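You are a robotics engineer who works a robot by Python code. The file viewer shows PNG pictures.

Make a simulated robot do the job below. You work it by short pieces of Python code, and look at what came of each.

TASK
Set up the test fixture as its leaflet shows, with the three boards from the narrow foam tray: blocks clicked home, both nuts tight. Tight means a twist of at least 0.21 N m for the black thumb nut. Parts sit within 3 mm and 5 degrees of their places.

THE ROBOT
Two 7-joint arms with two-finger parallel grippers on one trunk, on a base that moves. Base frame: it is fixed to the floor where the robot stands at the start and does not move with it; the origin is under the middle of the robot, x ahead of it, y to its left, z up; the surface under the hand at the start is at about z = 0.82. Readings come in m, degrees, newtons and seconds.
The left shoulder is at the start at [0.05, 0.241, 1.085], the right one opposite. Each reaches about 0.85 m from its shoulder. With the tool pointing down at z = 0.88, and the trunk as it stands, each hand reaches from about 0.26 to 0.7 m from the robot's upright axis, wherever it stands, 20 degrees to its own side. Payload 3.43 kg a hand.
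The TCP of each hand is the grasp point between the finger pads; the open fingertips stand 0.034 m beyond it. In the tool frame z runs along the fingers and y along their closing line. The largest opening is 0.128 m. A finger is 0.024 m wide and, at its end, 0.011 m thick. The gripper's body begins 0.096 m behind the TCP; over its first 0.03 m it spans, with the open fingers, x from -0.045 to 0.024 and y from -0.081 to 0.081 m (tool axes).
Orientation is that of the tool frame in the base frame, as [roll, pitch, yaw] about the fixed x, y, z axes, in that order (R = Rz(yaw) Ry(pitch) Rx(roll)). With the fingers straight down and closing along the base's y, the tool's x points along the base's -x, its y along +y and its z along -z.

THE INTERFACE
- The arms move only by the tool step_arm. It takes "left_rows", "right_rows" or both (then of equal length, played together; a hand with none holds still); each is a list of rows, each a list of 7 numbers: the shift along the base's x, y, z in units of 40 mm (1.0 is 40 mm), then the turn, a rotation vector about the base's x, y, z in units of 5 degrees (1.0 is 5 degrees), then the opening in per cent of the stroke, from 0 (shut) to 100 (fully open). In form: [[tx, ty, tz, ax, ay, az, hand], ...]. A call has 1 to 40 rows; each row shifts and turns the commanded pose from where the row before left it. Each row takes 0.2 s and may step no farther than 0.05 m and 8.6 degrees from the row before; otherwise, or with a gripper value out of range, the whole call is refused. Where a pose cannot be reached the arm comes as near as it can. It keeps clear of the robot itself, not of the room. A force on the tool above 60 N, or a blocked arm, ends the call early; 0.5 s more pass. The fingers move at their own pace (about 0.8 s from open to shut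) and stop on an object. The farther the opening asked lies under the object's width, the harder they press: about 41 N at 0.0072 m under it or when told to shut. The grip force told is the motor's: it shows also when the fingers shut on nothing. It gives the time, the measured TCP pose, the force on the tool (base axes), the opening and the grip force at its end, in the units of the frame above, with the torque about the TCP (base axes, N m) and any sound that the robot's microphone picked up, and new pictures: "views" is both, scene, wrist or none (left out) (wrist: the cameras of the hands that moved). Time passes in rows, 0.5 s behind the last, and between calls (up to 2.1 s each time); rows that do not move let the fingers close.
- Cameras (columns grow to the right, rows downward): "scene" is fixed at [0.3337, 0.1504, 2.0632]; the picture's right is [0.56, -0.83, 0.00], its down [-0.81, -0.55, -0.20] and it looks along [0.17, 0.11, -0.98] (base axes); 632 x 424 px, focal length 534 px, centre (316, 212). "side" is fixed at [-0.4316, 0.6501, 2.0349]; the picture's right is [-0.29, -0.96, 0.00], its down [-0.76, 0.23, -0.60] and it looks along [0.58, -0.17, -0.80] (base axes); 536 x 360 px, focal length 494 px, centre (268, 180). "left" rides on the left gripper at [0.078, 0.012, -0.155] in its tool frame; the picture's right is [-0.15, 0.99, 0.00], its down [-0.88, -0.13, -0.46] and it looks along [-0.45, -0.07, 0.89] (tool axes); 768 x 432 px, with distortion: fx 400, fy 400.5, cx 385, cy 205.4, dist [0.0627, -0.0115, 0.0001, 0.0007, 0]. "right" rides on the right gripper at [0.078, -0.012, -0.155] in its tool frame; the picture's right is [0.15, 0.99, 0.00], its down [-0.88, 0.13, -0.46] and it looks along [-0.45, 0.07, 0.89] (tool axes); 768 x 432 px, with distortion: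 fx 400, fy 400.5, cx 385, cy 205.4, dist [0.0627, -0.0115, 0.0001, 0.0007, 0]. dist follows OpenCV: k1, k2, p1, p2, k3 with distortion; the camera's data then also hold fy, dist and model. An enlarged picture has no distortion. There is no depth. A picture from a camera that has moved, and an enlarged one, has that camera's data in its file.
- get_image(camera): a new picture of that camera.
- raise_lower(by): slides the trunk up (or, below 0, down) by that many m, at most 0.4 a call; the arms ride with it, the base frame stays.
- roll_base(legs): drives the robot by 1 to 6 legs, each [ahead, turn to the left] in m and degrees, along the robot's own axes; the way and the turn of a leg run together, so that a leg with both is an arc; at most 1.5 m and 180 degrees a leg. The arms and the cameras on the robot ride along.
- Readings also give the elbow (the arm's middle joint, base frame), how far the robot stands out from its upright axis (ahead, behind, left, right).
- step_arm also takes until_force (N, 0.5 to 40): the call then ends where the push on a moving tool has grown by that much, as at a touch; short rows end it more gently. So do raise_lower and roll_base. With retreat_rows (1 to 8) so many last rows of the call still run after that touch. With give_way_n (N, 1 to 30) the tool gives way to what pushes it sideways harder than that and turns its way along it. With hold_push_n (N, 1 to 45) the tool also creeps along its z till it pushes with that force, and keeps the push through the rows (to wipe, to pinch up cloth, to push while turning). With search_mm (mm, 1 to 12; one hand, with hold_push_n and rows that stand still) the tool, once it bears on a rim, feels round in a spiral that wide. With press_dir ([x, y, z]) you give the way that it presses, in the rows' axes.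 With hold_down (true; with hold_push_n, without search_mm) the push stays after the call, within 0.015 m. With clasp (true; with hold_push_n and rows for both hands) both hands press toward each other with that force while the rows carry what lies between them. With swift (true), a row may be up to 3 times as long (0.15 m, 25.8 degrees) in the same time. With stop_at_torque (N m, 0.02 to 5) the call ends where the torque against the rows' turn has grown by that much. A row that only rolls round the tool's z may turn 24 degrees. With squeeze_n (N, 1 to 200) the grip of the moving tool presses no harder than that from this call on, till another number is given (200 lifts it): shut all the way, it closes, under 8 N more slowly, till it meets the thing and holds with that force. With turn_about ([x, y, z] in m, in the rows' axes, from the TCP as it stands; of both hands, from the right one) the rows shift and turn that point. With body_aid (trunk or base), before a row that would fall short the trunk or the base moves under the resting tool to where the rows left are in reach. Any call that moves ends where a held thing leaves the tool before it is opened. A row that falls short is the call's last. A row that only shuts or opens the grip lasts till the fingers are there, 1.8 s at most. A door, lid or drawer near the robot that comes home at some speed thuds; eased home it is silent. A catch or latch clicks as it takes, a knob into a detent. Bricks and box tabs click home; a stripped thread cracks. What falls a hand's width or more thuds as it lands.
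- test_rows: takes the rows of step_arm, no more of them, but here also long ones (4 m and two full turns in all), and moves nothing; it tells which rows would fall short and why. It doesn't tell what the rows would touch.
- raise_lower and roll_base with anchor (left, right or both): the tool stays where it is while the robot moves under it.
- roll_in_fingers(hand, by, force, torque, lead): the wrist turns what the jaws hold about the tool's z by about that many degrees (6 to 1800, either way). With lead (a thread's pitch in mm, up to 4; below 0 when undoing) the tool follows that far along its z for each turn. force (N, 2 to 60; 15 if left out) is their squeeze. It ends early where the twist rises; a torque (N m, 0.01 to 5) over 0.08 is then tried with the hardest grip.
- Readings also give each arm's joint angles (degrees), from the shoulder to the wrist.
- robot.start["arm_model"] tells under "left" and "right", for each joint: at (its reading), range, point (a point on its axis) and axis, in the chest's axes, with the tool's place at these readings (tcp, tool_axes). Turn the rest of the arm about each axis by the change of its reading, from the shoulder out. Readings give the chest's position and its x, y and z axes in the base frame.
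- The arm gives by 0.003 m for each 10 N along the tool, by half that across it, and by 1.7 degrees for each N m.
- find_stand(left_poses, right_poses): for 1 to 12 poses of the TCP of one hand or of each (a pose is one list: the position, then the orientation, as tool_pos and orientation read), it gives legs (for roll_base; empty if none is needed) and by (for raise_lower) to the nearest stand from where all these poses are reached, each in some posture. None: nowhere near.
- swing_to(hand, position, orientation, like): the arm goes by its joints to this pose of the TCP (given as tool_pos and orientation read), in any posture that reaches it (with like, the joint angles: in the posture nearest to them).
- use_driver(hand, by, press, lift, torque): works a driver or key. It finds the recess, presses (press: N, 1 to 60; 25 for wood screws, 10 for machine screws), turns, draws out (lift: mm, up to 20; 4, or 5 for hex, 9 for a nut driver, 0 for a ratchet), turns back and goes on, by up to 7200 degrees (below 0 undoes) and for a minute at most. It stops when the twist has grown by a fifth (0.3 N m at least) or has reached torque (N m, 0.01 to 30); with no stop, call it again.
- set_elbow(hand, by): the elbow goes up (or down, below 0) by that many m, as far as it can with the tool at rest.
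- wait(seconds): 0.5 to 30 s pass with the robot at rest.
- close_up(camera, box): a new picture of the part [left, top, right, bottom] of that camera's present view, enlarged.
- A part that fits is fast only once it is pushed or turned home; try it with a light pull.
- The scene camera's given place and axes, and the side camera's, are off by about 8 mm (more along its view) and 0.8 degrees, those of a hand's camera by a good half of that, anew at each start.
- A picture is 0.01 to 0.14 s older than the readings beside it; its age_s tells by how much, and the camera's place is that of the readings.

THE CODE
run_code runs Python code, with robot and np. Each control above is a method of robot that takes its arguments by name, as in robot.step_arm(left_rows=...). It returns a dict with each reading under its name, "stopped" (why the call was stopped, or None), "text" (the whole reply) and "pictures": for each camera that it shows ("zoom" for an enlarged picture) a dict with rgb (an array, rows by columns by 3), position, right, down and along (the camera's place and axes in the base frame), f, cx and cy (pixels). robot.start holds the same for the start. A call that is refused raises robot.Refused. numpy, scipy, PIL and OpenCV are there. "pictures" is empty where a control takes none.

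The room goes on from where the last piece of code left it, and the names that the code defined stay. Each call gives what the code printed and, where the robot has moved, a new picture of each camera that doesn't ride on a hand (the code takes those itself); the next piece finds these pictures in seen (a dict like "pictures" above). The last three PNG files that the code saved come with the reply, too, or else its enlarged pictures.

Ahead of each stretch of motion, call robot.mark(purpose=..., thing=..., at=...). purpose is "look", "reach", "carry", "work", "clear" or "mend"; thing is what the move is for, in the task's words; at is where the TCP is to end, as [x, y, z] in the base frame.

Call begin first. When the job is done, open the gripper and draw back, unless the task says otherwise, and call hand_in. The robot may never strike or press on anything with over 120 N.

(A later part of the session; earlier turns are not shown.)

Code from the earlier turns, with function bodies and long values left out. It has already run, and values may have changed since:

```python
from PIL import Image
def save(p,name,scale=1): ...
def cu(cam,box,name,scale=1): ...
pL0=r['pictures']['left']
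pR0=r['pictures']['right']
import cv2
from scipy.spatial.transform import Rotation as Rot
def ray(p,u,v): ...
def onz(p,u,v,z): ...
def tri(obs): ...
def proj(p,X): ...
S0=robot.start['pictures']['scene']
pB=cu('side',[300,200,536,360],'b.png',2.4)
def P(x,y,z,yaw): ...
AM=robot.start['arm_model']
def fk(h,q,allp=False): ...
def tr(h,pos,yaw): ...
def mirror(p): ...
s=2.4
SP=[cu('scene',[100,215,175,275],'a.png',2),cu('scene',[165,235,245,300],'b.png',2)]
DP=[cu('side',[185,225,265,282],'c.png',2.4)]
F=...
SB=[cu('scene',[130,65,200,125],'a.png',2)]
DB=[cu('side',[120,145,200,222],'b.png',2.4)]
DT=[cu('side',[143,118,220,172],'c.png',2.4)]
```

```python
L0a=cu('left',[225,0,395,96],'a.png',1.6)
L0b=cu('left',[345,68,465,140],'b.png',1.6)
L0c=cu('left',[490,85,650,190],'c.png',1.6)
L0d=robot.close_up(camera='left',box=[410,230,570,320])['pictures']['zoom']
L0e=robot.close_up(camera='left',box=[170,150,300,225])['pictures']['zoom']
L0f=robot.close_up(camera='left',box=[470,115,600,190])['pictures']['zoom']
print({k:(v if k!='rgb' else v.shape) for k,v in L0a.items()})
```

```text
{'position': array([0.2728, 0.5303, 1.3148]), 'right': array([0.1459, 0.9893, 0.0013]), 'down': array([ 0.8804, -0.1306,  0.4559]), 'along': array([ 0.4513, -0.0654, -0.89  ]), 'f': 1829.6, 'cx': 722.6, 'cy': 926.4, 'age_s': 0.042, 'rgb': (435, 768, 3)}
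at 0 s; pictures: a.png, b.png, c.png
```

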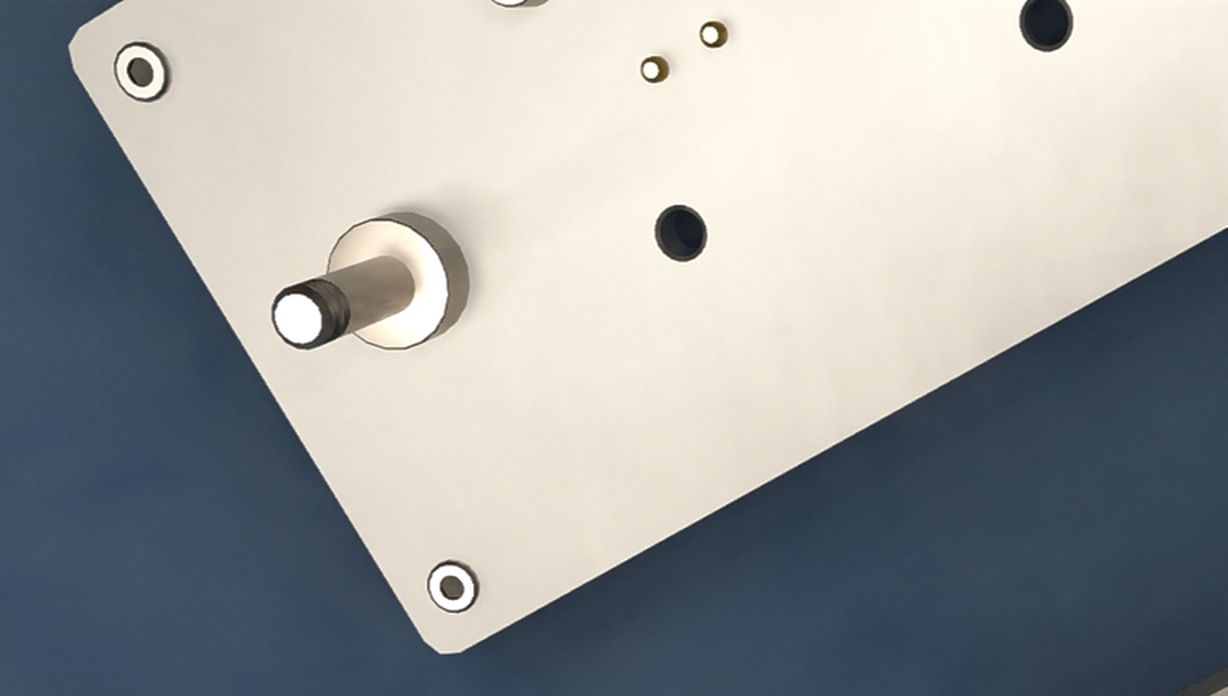

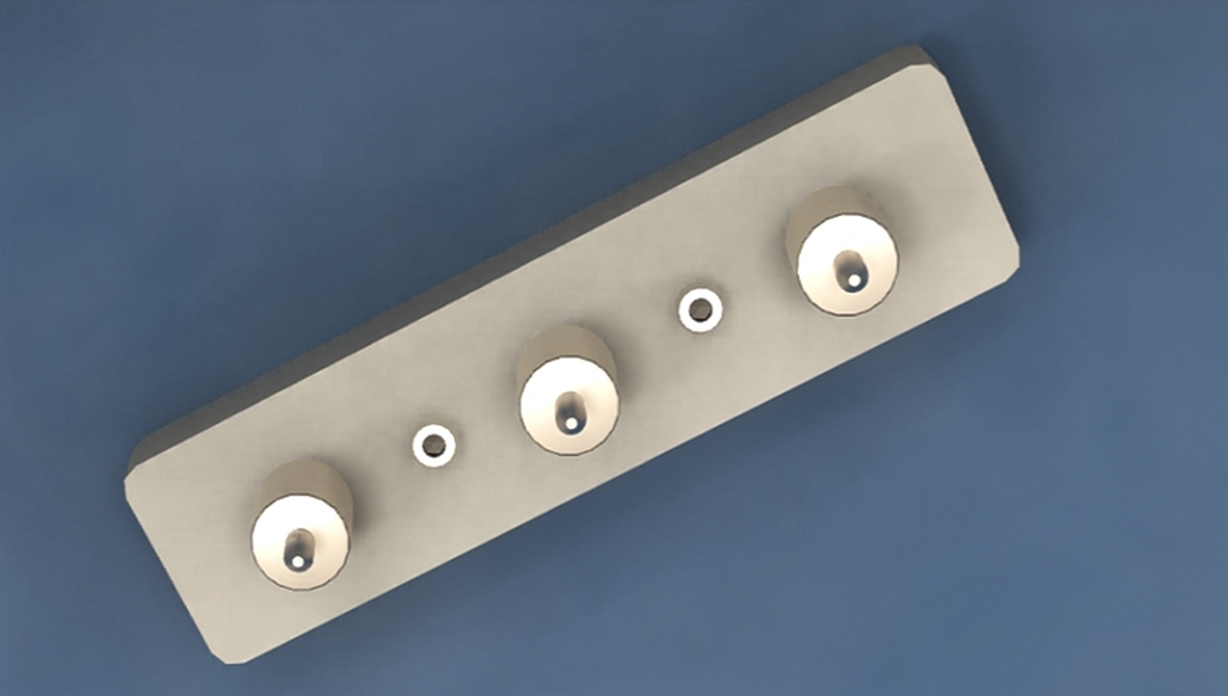

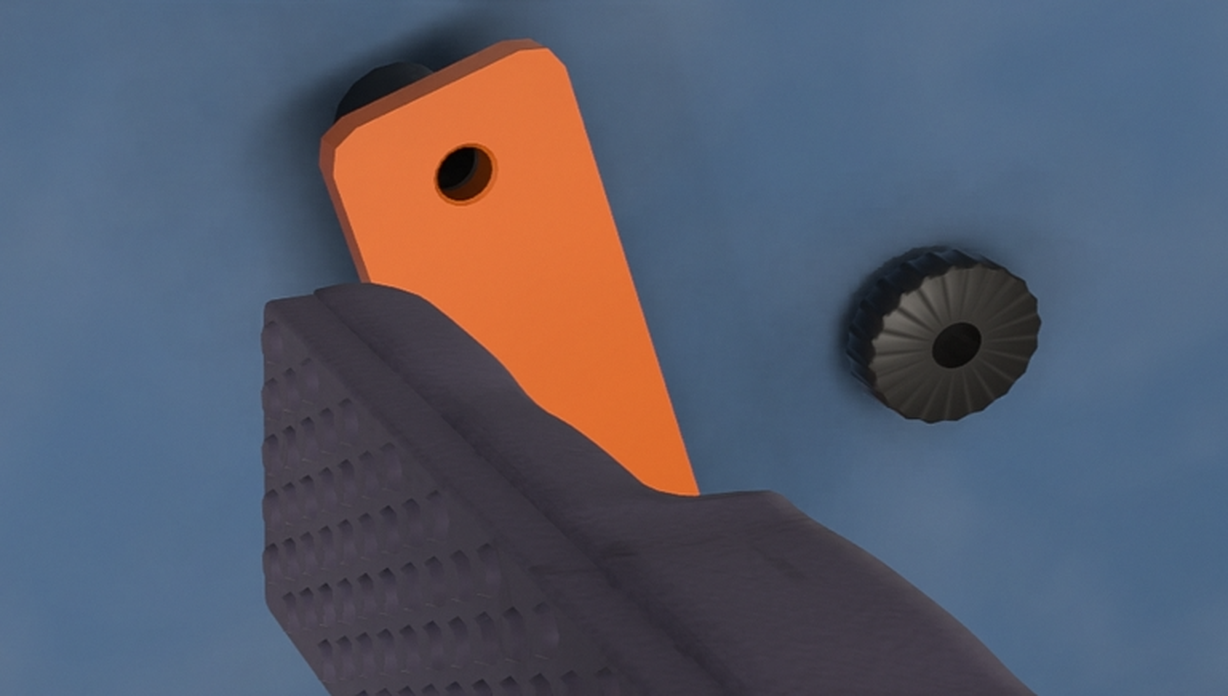

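```python
from PIL import ImageDraw
def Rof(o): return Rot.from_euler('xyz',o,degrees=True).as_matrix()
def show(p,name,scale=1.6,pts=(),curves=(),gamma=1.0):
    a=p['rgb']
    if gamma!=1.0: a=(255*(a/255.)**gamma).astype(np.uint8)
    im=Image.fromarray(a); W,H=im.size; im=im.resize((round(W*scale),round(H*scale)),Image.LANCZOS); d=ImageDraw.Draw(im)
    for uv in pts:
        u,v=np.array(uv)*scale; d.line([u-5,v,u+5,v],fill=(255,0,0)); d.line([u,v-5,u,v+5],fill=(255,0,0))
    for c in curves:
        d.line([tuple(np.array(x)*scale) for x in c],fill=(0,255,0))
    im.save(name)
T0p=np.array(robot.start['left_tool_pos']); T0R=Rof(robot.start['left_orientation'])
print(robot.start['left_tool_pos'],robot.start['left_orientation'],robot.start['left_joint angles'])
Rc=np.array([pL0['right'],pL0['down'],pL0['along']]).T
print(T0R.T@(pL0['position']-T0p), (T0R.T@Rc).T)
for p,n,sg in ((L0e,'a.png',-1),(L0f,'b.png',1)):
    pts=[proj(p,T0p+T0R@np.array([x,sg*y,0.034])) for x in (0.012,-0.012) for y in (0.064,0.075)]
    cv=[[proj(p,T0p+T0R@np.array([x,sg*0.064,z])) for z in (0.034,-0.02)] for x in (0.012,-0.012)]
    show(p,n,1.5,pts,cv,0.6); print(np.array(pts)*1.5)
show(L0d,'c.png',1.5)
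```

```text
[0.3499, 0.5183, 1.1595] [-180.0, 0.0, -179.9] [-3.7, 124.9, 21.7, 73.2, 121.3, -113.4, -2.1]
[ 0.0771  0.0121 -0.1553] [[-0.1476  0.989  -0.0013]
 [-0.8802 -0.1321 -0.4559]
 [-0.4512 -0.0662  0.89  ]]
[[734.917  154.9776]
 [552.2122 181.0978]
 [850.4276 517.0262]
 [676.5567 540.5982]]
[[374.3646 139.0797]
 [575.0288 110.3919]
 [377.1669 533.3082]
 [567.2161 507.5429]]
at 0 s; pictures: a.png, b.png, c.png
```

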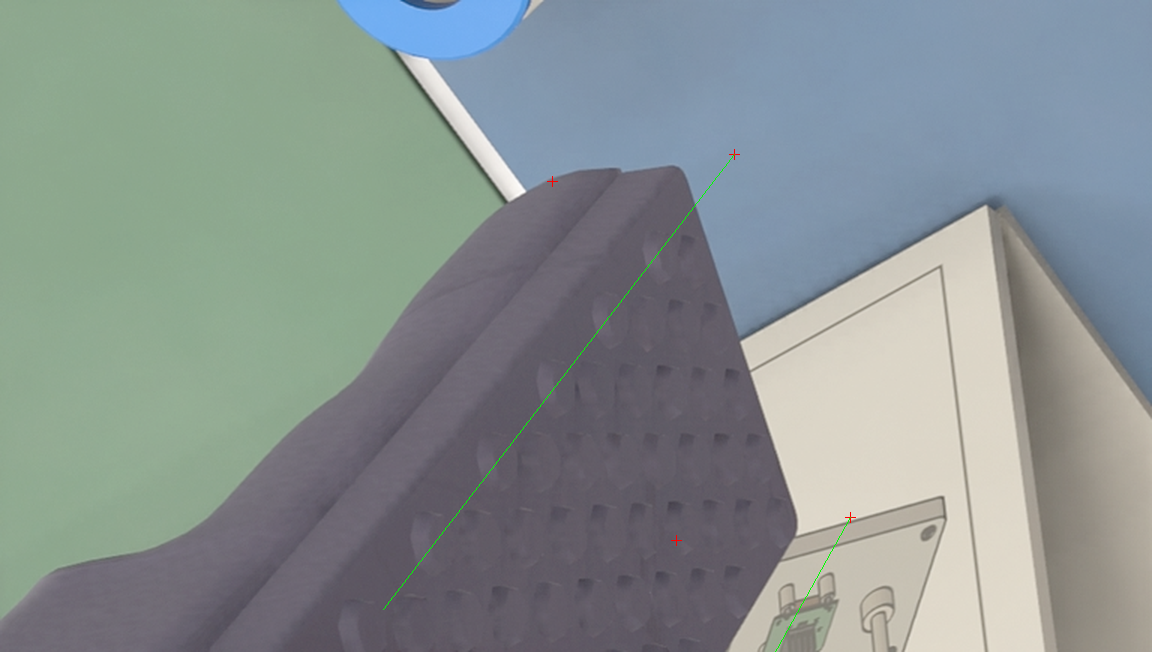

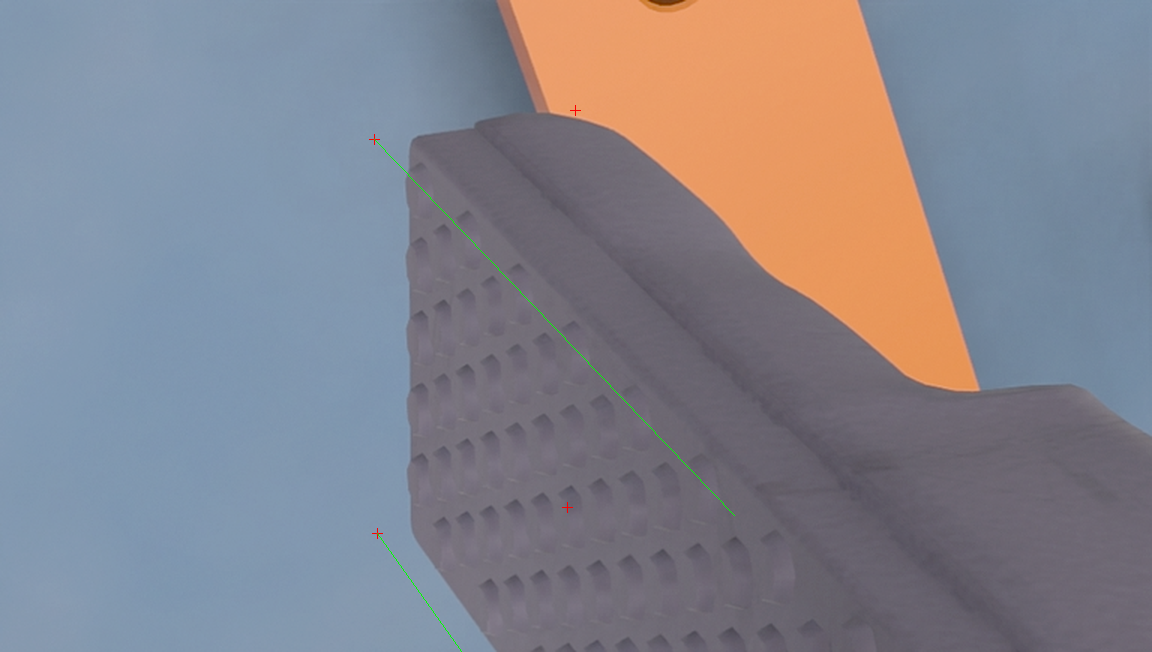

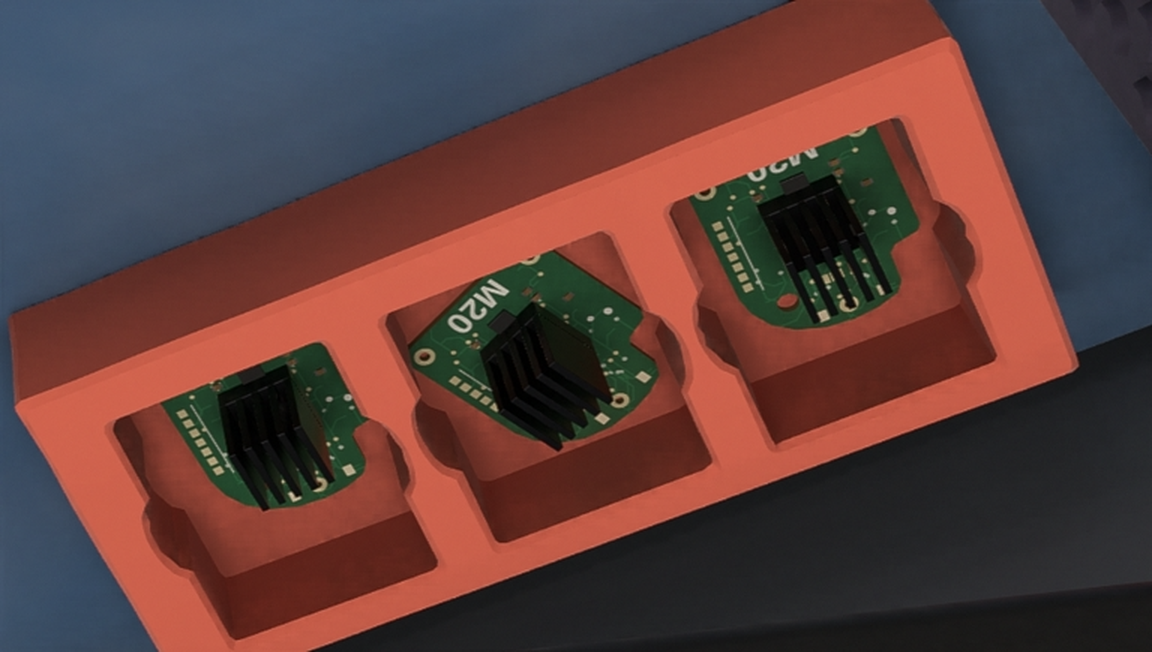

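```python
from scipy.optimize import least_squares
ST=cu('scene',[180,65,285,135],'x.png',2); SPin=cu('scene',[140,180,245,250],'x.png',2); SL=cu('scene',[60,150,210,250],'x.png',2); DW=cu('side',[80,110,330,300],'x.png',2.4)
F['holeM']+=[(SP[1],251.5,247.5,2),(L0a,1046,22,1.6)]
F.update({
 'holeR':[(SP[1],584,339,2),(L0a,681,233,1.6)],
 'scBR':[(SP[1],943.5,274.5,2),(L0a,451.5,587,1.6)],
 'scFR':[(SP[1],805,725.5,2),(L0a,140,72,1.6)],
 'studR':[(SP[1],701,437,2),(L0a,298,319,1.6)],
 'collarR':[(SP[1],760,463,2),(L0a,389.5,283,1.6)],
 'gR1':[(SP[1],441,420,2),(L0a,710.5,34.5,1.6)],
 'gR2':[(SP[1],495,435,2),(L0a,651,70,1.6)],
 'hs1':[(SPin,617.5,347,2),(L0b,700.5,310.5,1.6)],
 'hs2':[(SPin,792.5,394.5,2),(L0b,434,445.5,1.6)],
 'pinL':[(SPin,501,299,2),(L0b,854,280.5,1.6)],
 'pinM':[(SPin,679.5,347,2),(L0b,571.5,423.5,1.6)],
 'pinR':[(SPin,857.5,395,2),(L0b,298,561.5,1.6)],
 'barFar':[(SB[0],806,185,2),(DB[0],378.5,136,2.4)],
 'barNear':[(L0c,466,174,1.6),(DB[0],771,685.5,2.4)],
 'nut2':[(L0c,956.5,345,1.6),(DB[0],378.5,665,2.4),(S0,131.7,128,1)],
 'nut1':[(SL,289,703,2),(DW,537,738,2.4)],
 'bdM_top':[(ST,632.5,360,2),(DT[0],554.5,399.5,2.4),(L0d,619,400.5,1.5)],
 'bdM_fr':[(DT[0],759,418,2.4),(L0d,424.5,356.5,1.5)],
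 'bdL_big':[(ST,443,350,2),(L0d,787.5,300.5,1.5)],
 'bdR_top':[(ST,918.5,469,2),(L0d,319,484,1.5)],
 'trayFL':[(ST,125,520,2),(DT[0],322,740,2.4),(L0d,955,38,1.5)],
 'trayFLb':[(ST,162,578,2),(DT[0],347,831,2.4)],
})
def camname(p):
    z=p['position'][2]; return 'scene' if abs(z-2.0632)<1e-3 else 'side' if abs(z-2.0349)<1e-3 else 'left'
def adj(p,x):
    q=dict(p); R=Rot.from_rotvec(x[3:]).as_matrix(); q['position']=np.array(p['position'])+x[:3]
    for k in ('right','down','along'): q[k]=R@np.array(p[k])
    return q
names=list(F); X0=np.array([tri([(p,u/s,w/s) for p,u,w,s in F[k]])[0] for k in names])
cams=['scene','side','left']
def res(x):
    c={n:x[6*i:6*i+6] for i,n in enumerate(cams)}; X=dict(zip(names,x[18:].reshape(-1,3))); r=[]
    for k in names:
        for p,u,w,s in F[k]:
            r+=list((proj(adj(p,c[camname(p)]),X[k])-np.array([u,w])/s)/(1.5 if k.startswith('tray') else 0.5))
    for n,(a,b) in zip(cams,[(0.008,0.8),(0.008,0.8),(0.003,0.4)]): r+=list(c[n][:3]/a)+list(np.degrees(c[n][3:])/b)
    for grp in (['scBL','scFL','scBR','scFR'],['holeL','holeM','holeR'],['studL','studR'],['barFar','barNear'],['nut1','nut2'],['bdM_top','bdM_fr','bdL_big','bdR_top']):
        z=np.array([X[k][2] for k in grp]); r+=list((z-z.mean())/0.0001)
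    return np.array(r)
sol=least_squares(res,np.r_[np.zeros(18),X0.ravel()],x_scale=0.001)
print(sol.cost); CAM0={n:sol.x[6*i:6*i+6] for i,n in enumerate(cams)}
for n in cams: print(n,CAM0[n][:3],np.degrees(CAM0[n][3:]))
W=dict(zip(names,sol.x[18:].reshape(-1,3)))
for k in names: print(k,W[k])
SBk=[robot.close_up(camera='scene',box=[c[0]-21,c[1]-14,c[0]+21,c[1]+14])['pictures']['zoom'] for c in [(110,208),(366,341),(542,376)]]
from scipy import ndimage as ndi
def bright_dots(p,n=12,s1=1.5,s2=5,mask=None):
    g=p['rgb'][...,1].astype(float); d=ndi.gaussian_filter(g,s1)-ndi.gaussian_filter(g,s2)
    if mask is not None: d=d*mask
    m=(d==ndi.maximum_filter(d,9)); ys,xs=np.nonzero(m); o=np.argsort(-d[ys,xs])[:n]; out=[]
    for y,x in zip(ys[o],xs[o]):
        dx=0.5*(d[y,x-1]-d[y,x+1])/(d[y,x-1]-2*d[y,x]+d[y,x+1]); dy=0.5*(d[y-1,x]-d[y+1,x])/(d[y-1,x]-2*d[y,x]+d[y+1,x]); out.append((x+dx+.5,y+dy+.5))
    return np.array(out)
mk=np.zeros((424,632)); mk[110:310,200:430]=1
BL=[]
for p in SBk:
    q=adj(p,CAM0['scene']); pts=np.array([onz(q,u,v,W['holeM'][2]+0.004) for u,v in bright_dots(p,mask=mk)])
    c=pts.mean(0); D=pts[:,None,:2]-pts[None,:,:2]; n=np.linalg.norm(D,axis=2); v=D[(n>0.001)&(n<0.0075)]; a=0.5*np.angle(np.sum((v[:,1]-1j*v[:,0])**2))
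    loc=(pts-c)[:,:2]@np.array([[np.cos(a),-np.sin(a)],[np.sin(a),np.cos(a)]])
    print(c,np.degrees(a),np.abs(loc[:,0]).mean(),np.sort(loc[:,1])); BL.append((c,np.degrees(a)))
import os; os.remove('x.png')
```

```text
9.79117412282832
scene [-0.0002 -0.0033  0.0001] [0.6189 0.0953 0.0116]
side [ 0.0001  0.0008 -0.0019] [-0.1007 -0.1761  0.2076]
left [0.     0.0003 0.0002] [-0.3637  0.0461 -0.0164]
scBL [0.2558 0.654  0.845 ]
scFL [0.1786 0.6276 0.8449]
holeL [0.2553 0.5702 0.8433]
holeM [0.2751 0.5118 0.8433]
studL [0.223  0.6228 0.9056]
collarL [0.2232 0.6227 0.8566]
gL1 [0.2299 0.5811 0.8489]
gL2 [0.2331 0.5717 0.8488]
tL1 [0.2107 0.5788 0.865 ]
tL2 [0.2183 0.5562 0.8649]
sL1 [0.2107 0.5788 0.8588]
sL2 [0.2184 0.5561 0.8587]
holeR [0.2949 0.4535 0.8433]
scBR [0.3395 0.4071 0.8449]
scFR [0.2624 0.3809 0.845 ]
studR [0.2948 0.4118 0.9056]
collarR [0.2948 0.412  0.8556]
gR1 [0.2697 0.4643 0.8487]
gR2 [0.2729 0.4549 0.8488]
hs1 [0.3807 0.5461 0.8433]
hs2 [0.3922 0.5123 0.8432]
pinL [0.3748 0.563  0.8654]
pinM [0.3865 0.5292 0.8649]
pinR [0.3979 0.4953 0.865 ]
barFar [0.6207 0.7613 0.865 ]
barNear [0.4097 0.6892 0.865 ]
nut2 [0.4614 0.7866 0.8422]
nut1 [0.2078 0.6995 0.8422]
bdM_top [0.6673 0.6343 0.8397]
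bdM_fr [0.6507 0.5957 0.8397]
bdL_big [0.6473 0.6681 0.8396]
bdR_top [0.6804 0.5723 0.8397]
trayFL [0.5781 0.6927 0.8571]
trayFLb [0.5783 0.6919 0.8277]
[0.274  0.7081 0.8473] -5.992435794520849 0.004951840217170497 [-0.0075 -0.0074 -0.0045 -0.0045 -0.0015 -0.0015  0.0015  0.0015  0.0044
  0.0045  0.0074  0.0074]
[0.357  0.0427 0.8473] 58.22239449807117 0.0049632059932147345 [-0.0075 -0.0074 -0.0045 -0.0045 -0.0015 -0.0015  0.0015  0.0015  0.0045
  0.0045  0.0074  0.0074]
[ 0.5093 -0.3165  0.8473] -37.384374526458004 0.004966916870781972 [-0.0074 -0.0074 -0.0045 -0.0045 -0.0015 -0.0015  0.0015  0.0015  0.0045
  0.0045  0.0074  0.0074]
at 0 s; pictures: 054_zoom.png, 055_zoom.png, 056_zoom.png
```

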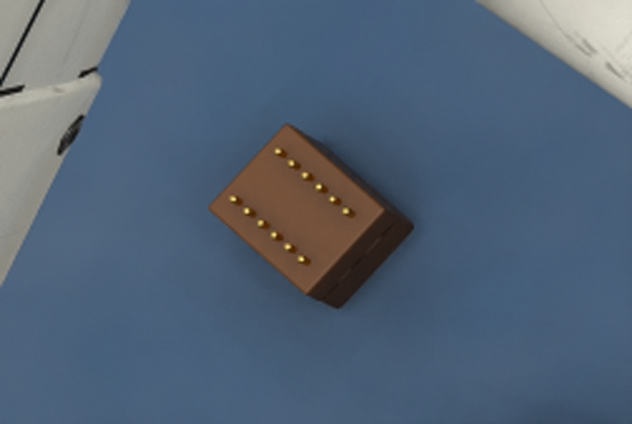

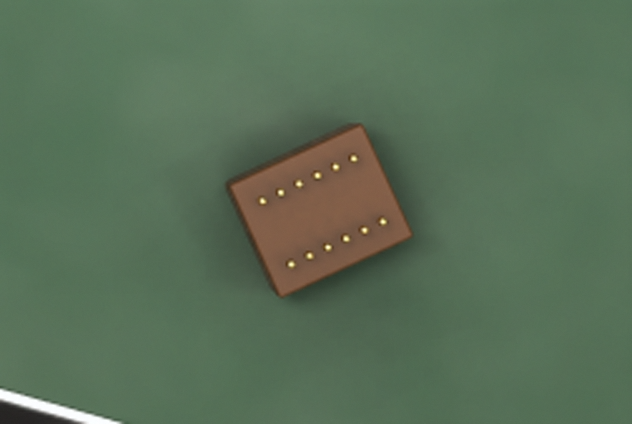

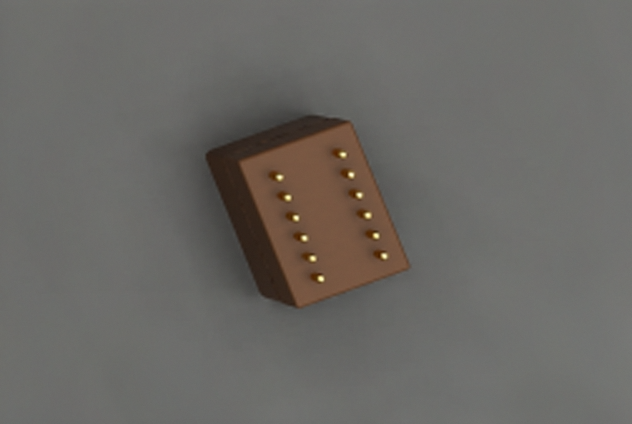

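```python
ex=W['studR']-W['studL']; ex[2]=0; sc=0.224/np.linalg.norm(ex); ex/=np.linalg.norm(ex); ez=np.array([0,0,1.]); ey=np.cross(ez,ex)
o=(W['studR']+W['studL'])/2; o[2]=W['holeM'][2]; RP=np.array([ex,ey,ez]).T
print('scale',sc,'yaw',np.degrees(np.arctan2(ey[1],ey[0])),o)
for k in names: print(k,np.round(RP.T@(W[k]-o)*sc*1000,2))
def ik(h,pos,R,q0,iters=60,elz=None):
    q=np.array(q0,float)
    for i in range(iters):
        p,Rq,pts,axs=fk(h,q,True); e=np.r_[pos-p,0.3*Rot.from_matrix(R@Rq.T).as_rotvec()]
        J=np.vstack([np.cross(axs,p-pts).T,0.3*axs.T])
        if elz is not None:
            Je=np.cross(axs,pts[3]-pts)[:,2]; Je[3:]=0; J=np.vstack([J,0.2*Je]); e=np.r_[e,0.2*(elz-pts[3][2])]
        dq=J.T@np.linalg.solve(J@J.T+1e-5*np.eye(len(e)),e); m=np.abs(dq).max()
        q+=np.degrees(dq*min(1,0.2/max(m,1e-9)))
    return q,np.linalg.norm(e[:3])
def Rdown(yaw): return Rot.from_euler('z',yaw,degrees=True).as_matrix()@np.diag([-1.,1,-1])
def scara(stand,X):
    x,y,h=stand; c,s=np.cos(np.radians(h)),np.sin(np.radians(h)); sh=np.array([x+c*.05-s*.241,y+s*.05+c*.241])
    d=np.array(X[:2])-sh; D=np.hypot(np.linalg.norm(d),X[2]+0.236-1.085); al=np.degrees(np.arctan2(d[1],d[0]))-h
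    be=np.degrees(np.arccos(np.clip((D*D+.3106**2-.3007**2)/(2*D*.3106),-1,1)))
    return D,al+be+3.7
K={'sL':(.231,.578,.875),'sM':(.251,.519,.875),'sR':(.271,.461,.875),'pL':(.223,.624,.92),'pR':(.295,.413,.92),'bL':(.624,.674,.875),'bM':(.646,.622,.875),'bR':(.658,.563,.875),'bar':(.516,.727,.88),'n2':(.462,.789,.857),'n1':(.207,.702,.857),'pin':(.398,.497,.875),'B3':(.51,-.319,.857)}
for st in [(0,0,0),(0.1,0,0),(0.12,0,0),(0.18,0,0),(.146,-.031,-24),(.146,-.031,0),(.146,-.031,-5),(.2,-.04,5),(.21,-.04,10),(.22,-.03,10),(.24,-.04,12),(.2,-.01,10)]:
    print(st,'u0=%.3f'%(st[0]*.942+st[1]*.335),' '.join('%s %.3f/%d'%(k,*scara(st,v)) for k,v in K.items()))
```

```text
scale 1.0049942382649286 yaw 18.79573173502481 [0.2589 0.5173 0.8433]
scBL [-131.02   41.26    1.68]
scFL [-130.93  -40.71    1.66]
holeL [-51.51  13.72  -0.02]
holeM [10.47 13.67  0.  ]
studL [-112.      0.     62.65]
collarL [-111.8     0.19   13.36]
gL1 [-70.02  -6.93   5.63]
gL2 [-60.04  -6.92   5.51]
tL1 [-74.07 -25.97  21.88]
tL2 [-50.09 -26.06  21.76]
sL1 [-74.1  -25.89  15.57]
sL2 [-50.02 -25.95  15.49]
holeR [72.44 13.62 -0.03]
scBR [130.97  41.02   1.67]
scFR [130.93 -40.89   1.68]
studR [112.     0.    62.64]
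collarR [111.89   0.07  12.42]
gR1 [53.94 -6.88  5.44]
gR2 [63.96 -6.87  5.52]
hs1 [ 12.02 125.2    0.03]
hs2 [ 47.97 125.15  -0.13]
pinL [ -5.96 125.1   22.23]
pinM [ 30.   125.21  21.69]
pinR [ 65.95 125.14  21.8 ]
barFar [-114.95  423.19   21.87]
barNear [-114.71  199.14   21.88]
nut2 [-190.62  279.81   -1.11]
nut1 [-189.83   10.36   -1.11]
bdM_top [ 20.95 426.48  -3.61]
bdM_fr [ 52.3  398.19  -3.64]
bdL_big [-17.66 418.33  -3.66]
bdR_top [ 84.17 418.84  -3.64]
trayFL [-63.54 360.46  13.85]
trayFLb [-62.67 360.45 -15.63]
(0, 0, 0) u0=0.000 sL 0.383/115 sM 0.344/112 sR 0.313/106 pL 0.426/114 pR 0.308/96 bL 0.719/40 bM 0.708/36 bR 0.688/31 bar 0.674/49 n2 0.686/56 n1 0.487/111 pin 0.433/84 B3 0.725/-46
(0.1, 0, 0) u0=0.094 sL 0.348/134 sM 0.297/133 sR 0.252/128 pL 0.396/131 pR 0.236/118 bL 0.643/46 bM 0.626/41 bR 0.602/45 bar 0.609/61 n2 0.631/64 n1 0.465/126 pin 0.357/102 B3 0.666/-53
(0.12, 0, 0) u0=0.113 sL 0.343/137 sM 0.291/137 sR 0.243/133 pL 0.393/134 pR 0.224/123 bL 0.628/47 bM 0.610/45 bR 0.585/53 bar 0.597/70 n2 0.621/65 n1 0.463/129 pin 0.344/106 B3 0.655/-55
(0.18, 0, 0) u0=0.170 sL 0.338/148 sM 0.280/150 sR 0.225/149 pL 0.390/144 pR 0.197/141 bL 0.586/67 bM 0.565/68 bR 0.536/68 bar 0.565/85 n2 0.595/83 n1 0.462/136 pin 0.307/118 B3 0.626/-59
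(0.146, -0.031, -24) u0=0.127 sL 0.414/172 sM 0.353/177 sR 0.294/180 pL 0.465/165 pR 0.254/179 bL 0.606/91 bM 0.577/98 bR 0.540/102 bar 0.603/104 n2 0.644/102 n1 0.540/154 pin 0.347/153 B3 0.535/-9
(0.146, -0.031, 0) u0=0.127 sL 0.371/139 sM 0.315/141 sR 0.263/139 pL 0.421/135 pR 0.237/132 bL 0.632/51 bM 0.611/48 bR 0.582/58 bar 0.609/67 n2 0.637/69 n1 0.492/128 pin 0.352/112 B3 0.615/-55
(0.146, -0.031, -5) u0=0.127 sL 0.374/147 sM 0.317/149 sR 0.263/149 pL 0.425/142 pR 0.234/143 bL 0.622/57 bM 0.599/64 bR 0.569/68 bar 0.603/78 n2 0.634/75 n1 0.497/134 pin 0.345/121 B3 0.600/-41
(0.2, -0.04, 5) u0=0.175 sL 0.374/139 sM 0.316/141 sR 0.261/142 pL 0.426/134 pR 0.230/136 bL 0.614/48 bM 0.591/58 bR 0.560/61 bar 0.597/72 n2 0.629/66 n1 0.498/125 pin 0.339/113 B3 0.594/-49
(0.21, -0.04, 10) u0=0.184 sL 0.373/132 sM 0.316/134 sR 0.262/134 pL 0.424/128 pR 0.232/128 bL 0.620/42 bM 0.598/49 bR 0.568/54 bar 0.601/64 n2 0.632/60 n1 0.496/119 pin 0.343/106 B3 0.601/-56
(0.22, -0.03, 10) u0=0.197 sL 0.363/135 sM 0.305/137 sR 0.250/137 pL 0.414/130 pR 0.220/131 bL 0.606/49 bM 0.584/54 bR 0.554/57 bar 0.588/69 n2 0.619/61 n1 0.486/122 pin 0.330/108 B3 0.605/-60
(0.24, -0.04, 12) u0=0.213 sL 0.373/134 sM 0.314/137 sR 0.258/137 pL 0.424/128 pR 0.226/132 bL 0.607/49 bM 0.583/54 bR 0.551/57 bar 0.591/68 n2 0.624/60 n1 0.497/120 pin 0.333/108 B3 0.591/-56
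(0.2, -0.01, 10) u0=0.185 sL 0.344/134 sM 0.287/135 sR 0.235/133 pL 0.395/130 pR 0.210/124 bL 0.605/48 bM 0.585/51 bR 0.557/53 bar 0.581/69 n2 0.609/64 n1 0.466/123 pin 0.324/104 B3 0.632/-67
at 0 s; pictures: none, as the robot has not moved
```

```python
CH=np.array([0,0,1.085])
tgt=np.array([0.274,0.711,0.915])
q,e=ik('left',tgt-CH,Rdown(-6),[90,100,-85,72,-90,90,0],elz=0.03); print(q,e)
q2,e=ik('left',tgt-CH,Rdown(-6),[90,100,-85,72,90,-90,0],elz=0.03); print(q2,e)
q3,e=ik('left',tgt-CH,Rdown(-6),[90,100,-85,72,90,-90,0],elz=0.0); print(q3,e)
q0=np.array(AM['left']['at'])
for s in np.linspace(0,1,6):
    p,R,pts,_=fk('left',q0+(q3-q0)*s,True); print(p+CH,R[:,2],pts[3]+CH)
# would plain rows do it from the start posture?
p0=np.array(robot.start['left_tool_pos']); wp=[(tgt,-6),((.274,.711,.857),-6),((.231,.578,.90),19),((.231,.578,.95),19),((.357,.043,.93),58),((.357,.043,.857),58)]
rows=[];pp,yy=p0,0
for w,y in wp: rows.append([*((np.array(w)-pp)/.04),0,0,(y-yy)/5,30]); pp,yy=np.array(w),y
print(robot.test_rows(left_rows=rows)['text'])
```

```text
[ 58.6721 100.0831 -53.887   69.2171 -86.9395  96.6865 144.982 ] 2.0770370905276122e-16
[ 58.7663 100.1107 -53.9826  69.289   93.0669 -96.6818 -34.977 ] 3.7238012298709097e-16
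[  96.8556   97.6669  -82.41     69.2903   83.9281 -103.1047  -35.1466] 2.0206364052201326e-16
[0.3507 0.5182 1.1598] [ 0.0005 -0.0001 -1.    ] [0.0803 0.4911 1.267 ]
[0.2934 0.6072 1.1363] [ 0.0647  0.0128 -0.9978] [0.0259 0.5109 1.2372]
[0.2481 0.6669 1.0807] [ 0.0851 -0.0109 -0.9963] [-0.0063  0.5271  1.1926]
[0.2308 0.6974 1.0115] [ 0.0742 -0.0447 -0.9962] [-0.0138  0.5392  1.1451]
[0.2427 0.7077 0.9507] [ 0.0412 -0.052  -0.9978] [0.0003 0.5471 1.1064]
[0.274 0.711 0.915] [-0. -0. -1.] [0.0281 0.5511 1.085 ]
left hand would fall short: row 5, 6 (row 5: joint 1, 2 at its end (1 is at the shoulder); short by 0.058 m and 4.0 degrees; another posture of the arm reaches the last pose; with body_aid the robot looks for a place from which the rows are in reach)
at 0 s; pictures: scene, side
```

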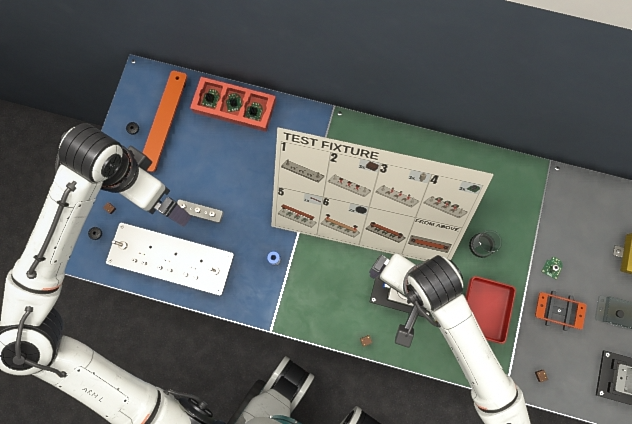

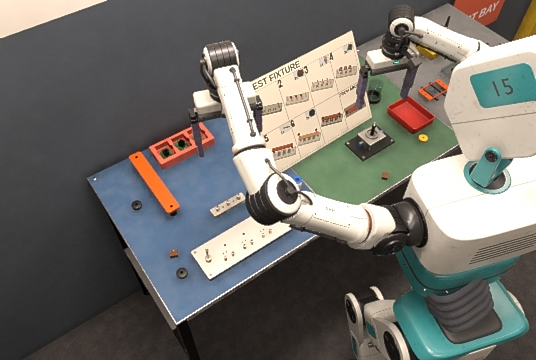

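```python
tgt=np.array([0.274,0.711,0.95])
q3,e=ik('left',tgt-CH,Rdown(-6),[90,100,-85,72,90,-90,0],elz=0.005); print(q3,e)
robot.mark(purpose='reach',thing='first block',at=[0.274,0.711,0.858])
r=robot.swing_to(hand='left',position=list(tgt),orientation=[180,0,174],like=[float(x) for x in q3]); print(r['text'])
LAST=r
CMD={'left':[tgt.copy(),Rdown(-6),100.],'right':[np.array([0.4727,0.0448,1.0695]),Rdown(0),100.]}
r=robot.get_image(camera='left'); pL1=r['pictures']['left']; save(pL1,'a.png',1.5)
Tp=np.array(LAST['left_tool_pos']); TR=Rof(LAST['left_orientation'])
Rc=np.array([pL1['right'],pL1['down'],pL1['along']]).T
print(TR.T@(pL1['position']-Tp), (TR.T@Rc).T, fk('left',LAST['left_joint angles'])[0]+CH)
```

```text
[  94.0602   95.6929  -72.9149   67.2349   81.0908 -109.2451  -36.0433] 4.742874840267547e-16
t: 3.7
left_tool_pos: [0.2727, 0.7128, 0.9495]
left_orientation: [-180.0, -0.2, 174.2]
left_force: [-1.0, -0.1, 0.1]
left_ft_torque: [0.02, 0.02, 0.01]
left_width: 0.1279
left_grasp_force: 0.0
left_joint angles: [87.8, 95.7, -67.5, 66.8, 81.9, -108.8, -36.0]
left_elbow: [0.0366, 0.5523, 1.0911]
right_tool_pos: [0.4722, 0.0449, 1.0693]
right_orientation: [-180.0, 0.0, 180.0]
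right_force: [0.0, 0.1, -0.3]
right_ft_torque: [-0.01, 0.0, -0.01]
right_width: 0.1277
right_grasp_force: 0.0
right_joint angles: [109.8, -4.1, -75.6, 56.6, -79.7, 111.2, -114.8]
right_elbow: [0.3354, -0.2004, 1.1921]
trunk travel left (down, up): [-0.256, 0.145]
robot x, y, heading: [-0.0008, -0.0008, 0.1]
stands out: [0.518, 0.28, 0.794, 0.295]
chest position: [0.0002, -0.0002, 1.0843]
chest axes: [[1.0, 0.0, 0.0], [0.0, 1.0, 0.0], [0.0, 0.0, 1.0]]
[ 0.0768  0.0113 -0.1559] [[-0.1483  0.9889  0.0012]
 [-0.8797 -0.1314 -0.4569]
 [-0.4517 -0.0688  0.8895]] [0.2739 0.7118 0.9506]
at 4 s; pictures: scene, side, a.png
```

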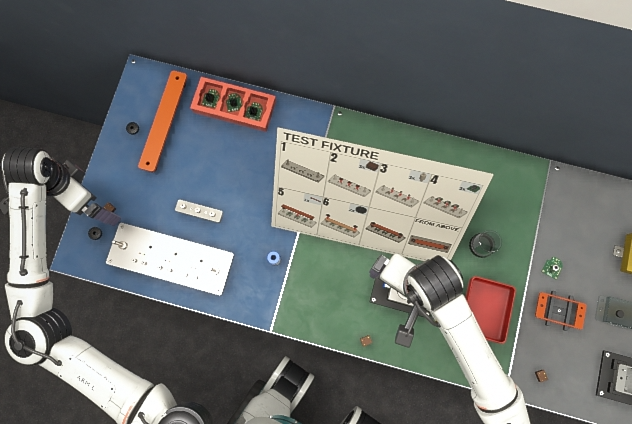

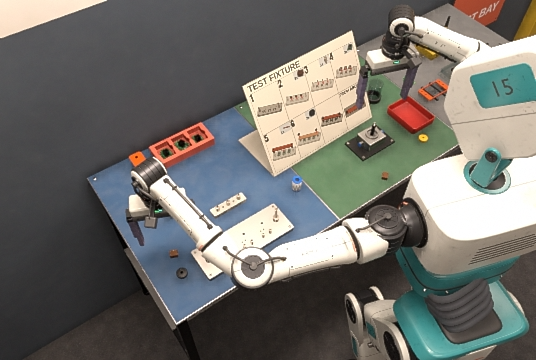

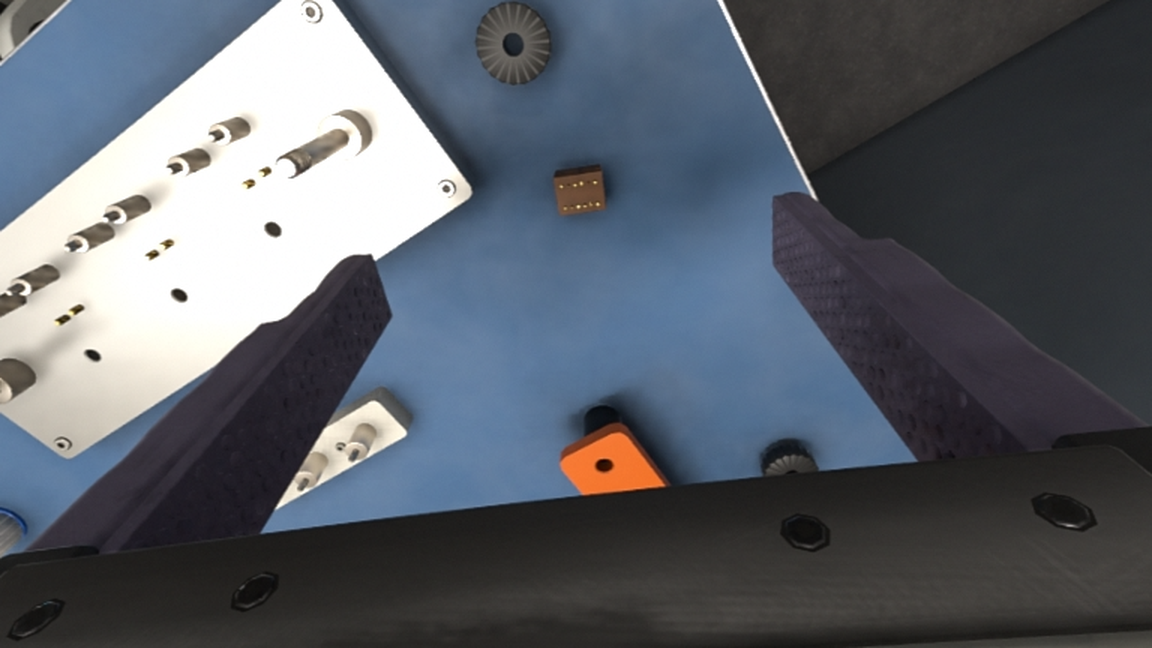

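```python
def camR(p):
    M=np.array([p['right'],p['down'],p['along']]).T; u,s,vt=np.linalg.svd(M); return u@vt
def orth(M):
    u,s,vt=np.linalg.svd(M); return u@vt
R0=orth(np.array(AM['left']['tool_axes']).T); RTC=R0.T@camR(pL0); PTC=R0.T@(pL0['position']-(np.array(AM['left']['tcp'])+CH)); print(PTC,RTC.T)
R0r=orth(np.array(AM['right']['tool_axes']).T); print(R0r.T@(pR0['position']-(np.array(AM['right']['tcp'])+CH)),(R0r.T@camR(pR0)).T)
PTC=np.array([0.078,0.012,-0.155])
def tcp_of(p):
    R=camR(p)@RTC.T; return np.array(p['position'])-R@PTC,R
print(tcp_of(pL1)[0],Rot.from_matrix(tcp_of(pL1)[1]).as_euler('xyz',degrees=True),Rot.from_matrix(fk('left',LAST['left_joint angles'])[1]).as_euler('xyz',degrees=True))
MOUNT=np.zeros(6)
def cal(p,m=None):
    m=MOUNT if m is None else m
    t,R=tcp_of(p); q=dict(p); q['position']=t+R@(PTC+m[:3]); Rc=R@Rot.from_rotvec(m[3:]).as_matrix()@RTC
    q['right'],q['down'],q['along']=Rc.T; return q
def intool(p,m=None):
    m=MOUNT if m is None else m
    q=dict(p); q['position']=PTC+m[:3]; q['right'],q['down'],q['along']=(Rot.from_rotvec(m[3:]).as_matrix()@RTC).T; return q
def zoom(cam,uv,w=128):
    Wd,Hd={'left':(768,432),'right':(768,432),'scene':(632,424),'side':(536,360)}[cam]; h=w*Hd/Wd
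    u=min(max(uv[0],w/2),Wd-w/2); v=min(max(uv[1],h/2),Hd-h/2)
    return robot.close_up(camera=cam,box=[int(round(u-w/2)),int(round(v-h/2)),int(round(u+w/2)),int(round(v+h/2))])['pictures']['zoom']
def projN(p,X):
    d=np.asarray(X)-np.array(p['position']); z=d@p['along']; x=d@p['right']/z; y=d@p['down']/z
    if p.get('dist') is not None:
        k1,k2,p1,p2,k3=p['dist']; r2=x*x+y*y; s=1+k1*r2+k2*r2*r2+k3*r2**3
        x,y=x*s+2*p1*x*y+p2*(r2+2*x*x), y*s+p1*(r2+2*y*y)+2*p2*x*y
    return np.stack([p['cx']+p['f']*x,p['cy']+p.get('fy',p['f'])*y],-1)
def ortho(p,C,half,res=0.00005,ax=((1,0,0),(0,-1,0))):
    n=int(half/res); g=np.arange(-n,n+1)*res; A,B=np.meshgrid(g,g)
    X=np.array(C)+A[...,None]*np.array(ax[0])+B[...,None]*np.array(ax[1]); uv=(projN(p,X)-0.5).astype(np.float32)
    return cv2.remap(p['rgb'],uv[...,0],uv[...,1],cv2.INTER_CUBIC)
L1={}
for k,uv in {'scFL':(207,8),'scBL':(298,126),'holeL':(182,140),'holeM':(112,185),'holeR':(62,230),'scBR':(42,295),'studL':(185,105),'block':(387,127),'nut1':(342,29),'barNear':(403,305),'pin':(232,297)}.items():
    L1[k]=zoom('left',uv)
show(L1['block'],'a.png',1.5); show(L1['studL'],'b.png',1.5); show(L1['scBL'],'c.png',1.5)
```

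```text
[ 0.0778  0.0122 -0.155 ] [[-0.1471  0.9891 -0.0014]
 [-0.8805 -0.1315 -0.4555]
 [-0.4507 -0.0658  0.8902]]
[ 0.0777 -0.0122 -0.1546] [[ 0.1468  0.9892 -0.    ]
 [-0.8807  0.1307 -0.4552]
 [-0.4503  0.0668  0.8904]]
[0.274  0.7114 0.9506] [-179.8425   -0.1329  174.1256] [-179.9372   -0.0824  174.2031]
at 4 s; pictures: a.png, b.png, c.png
```

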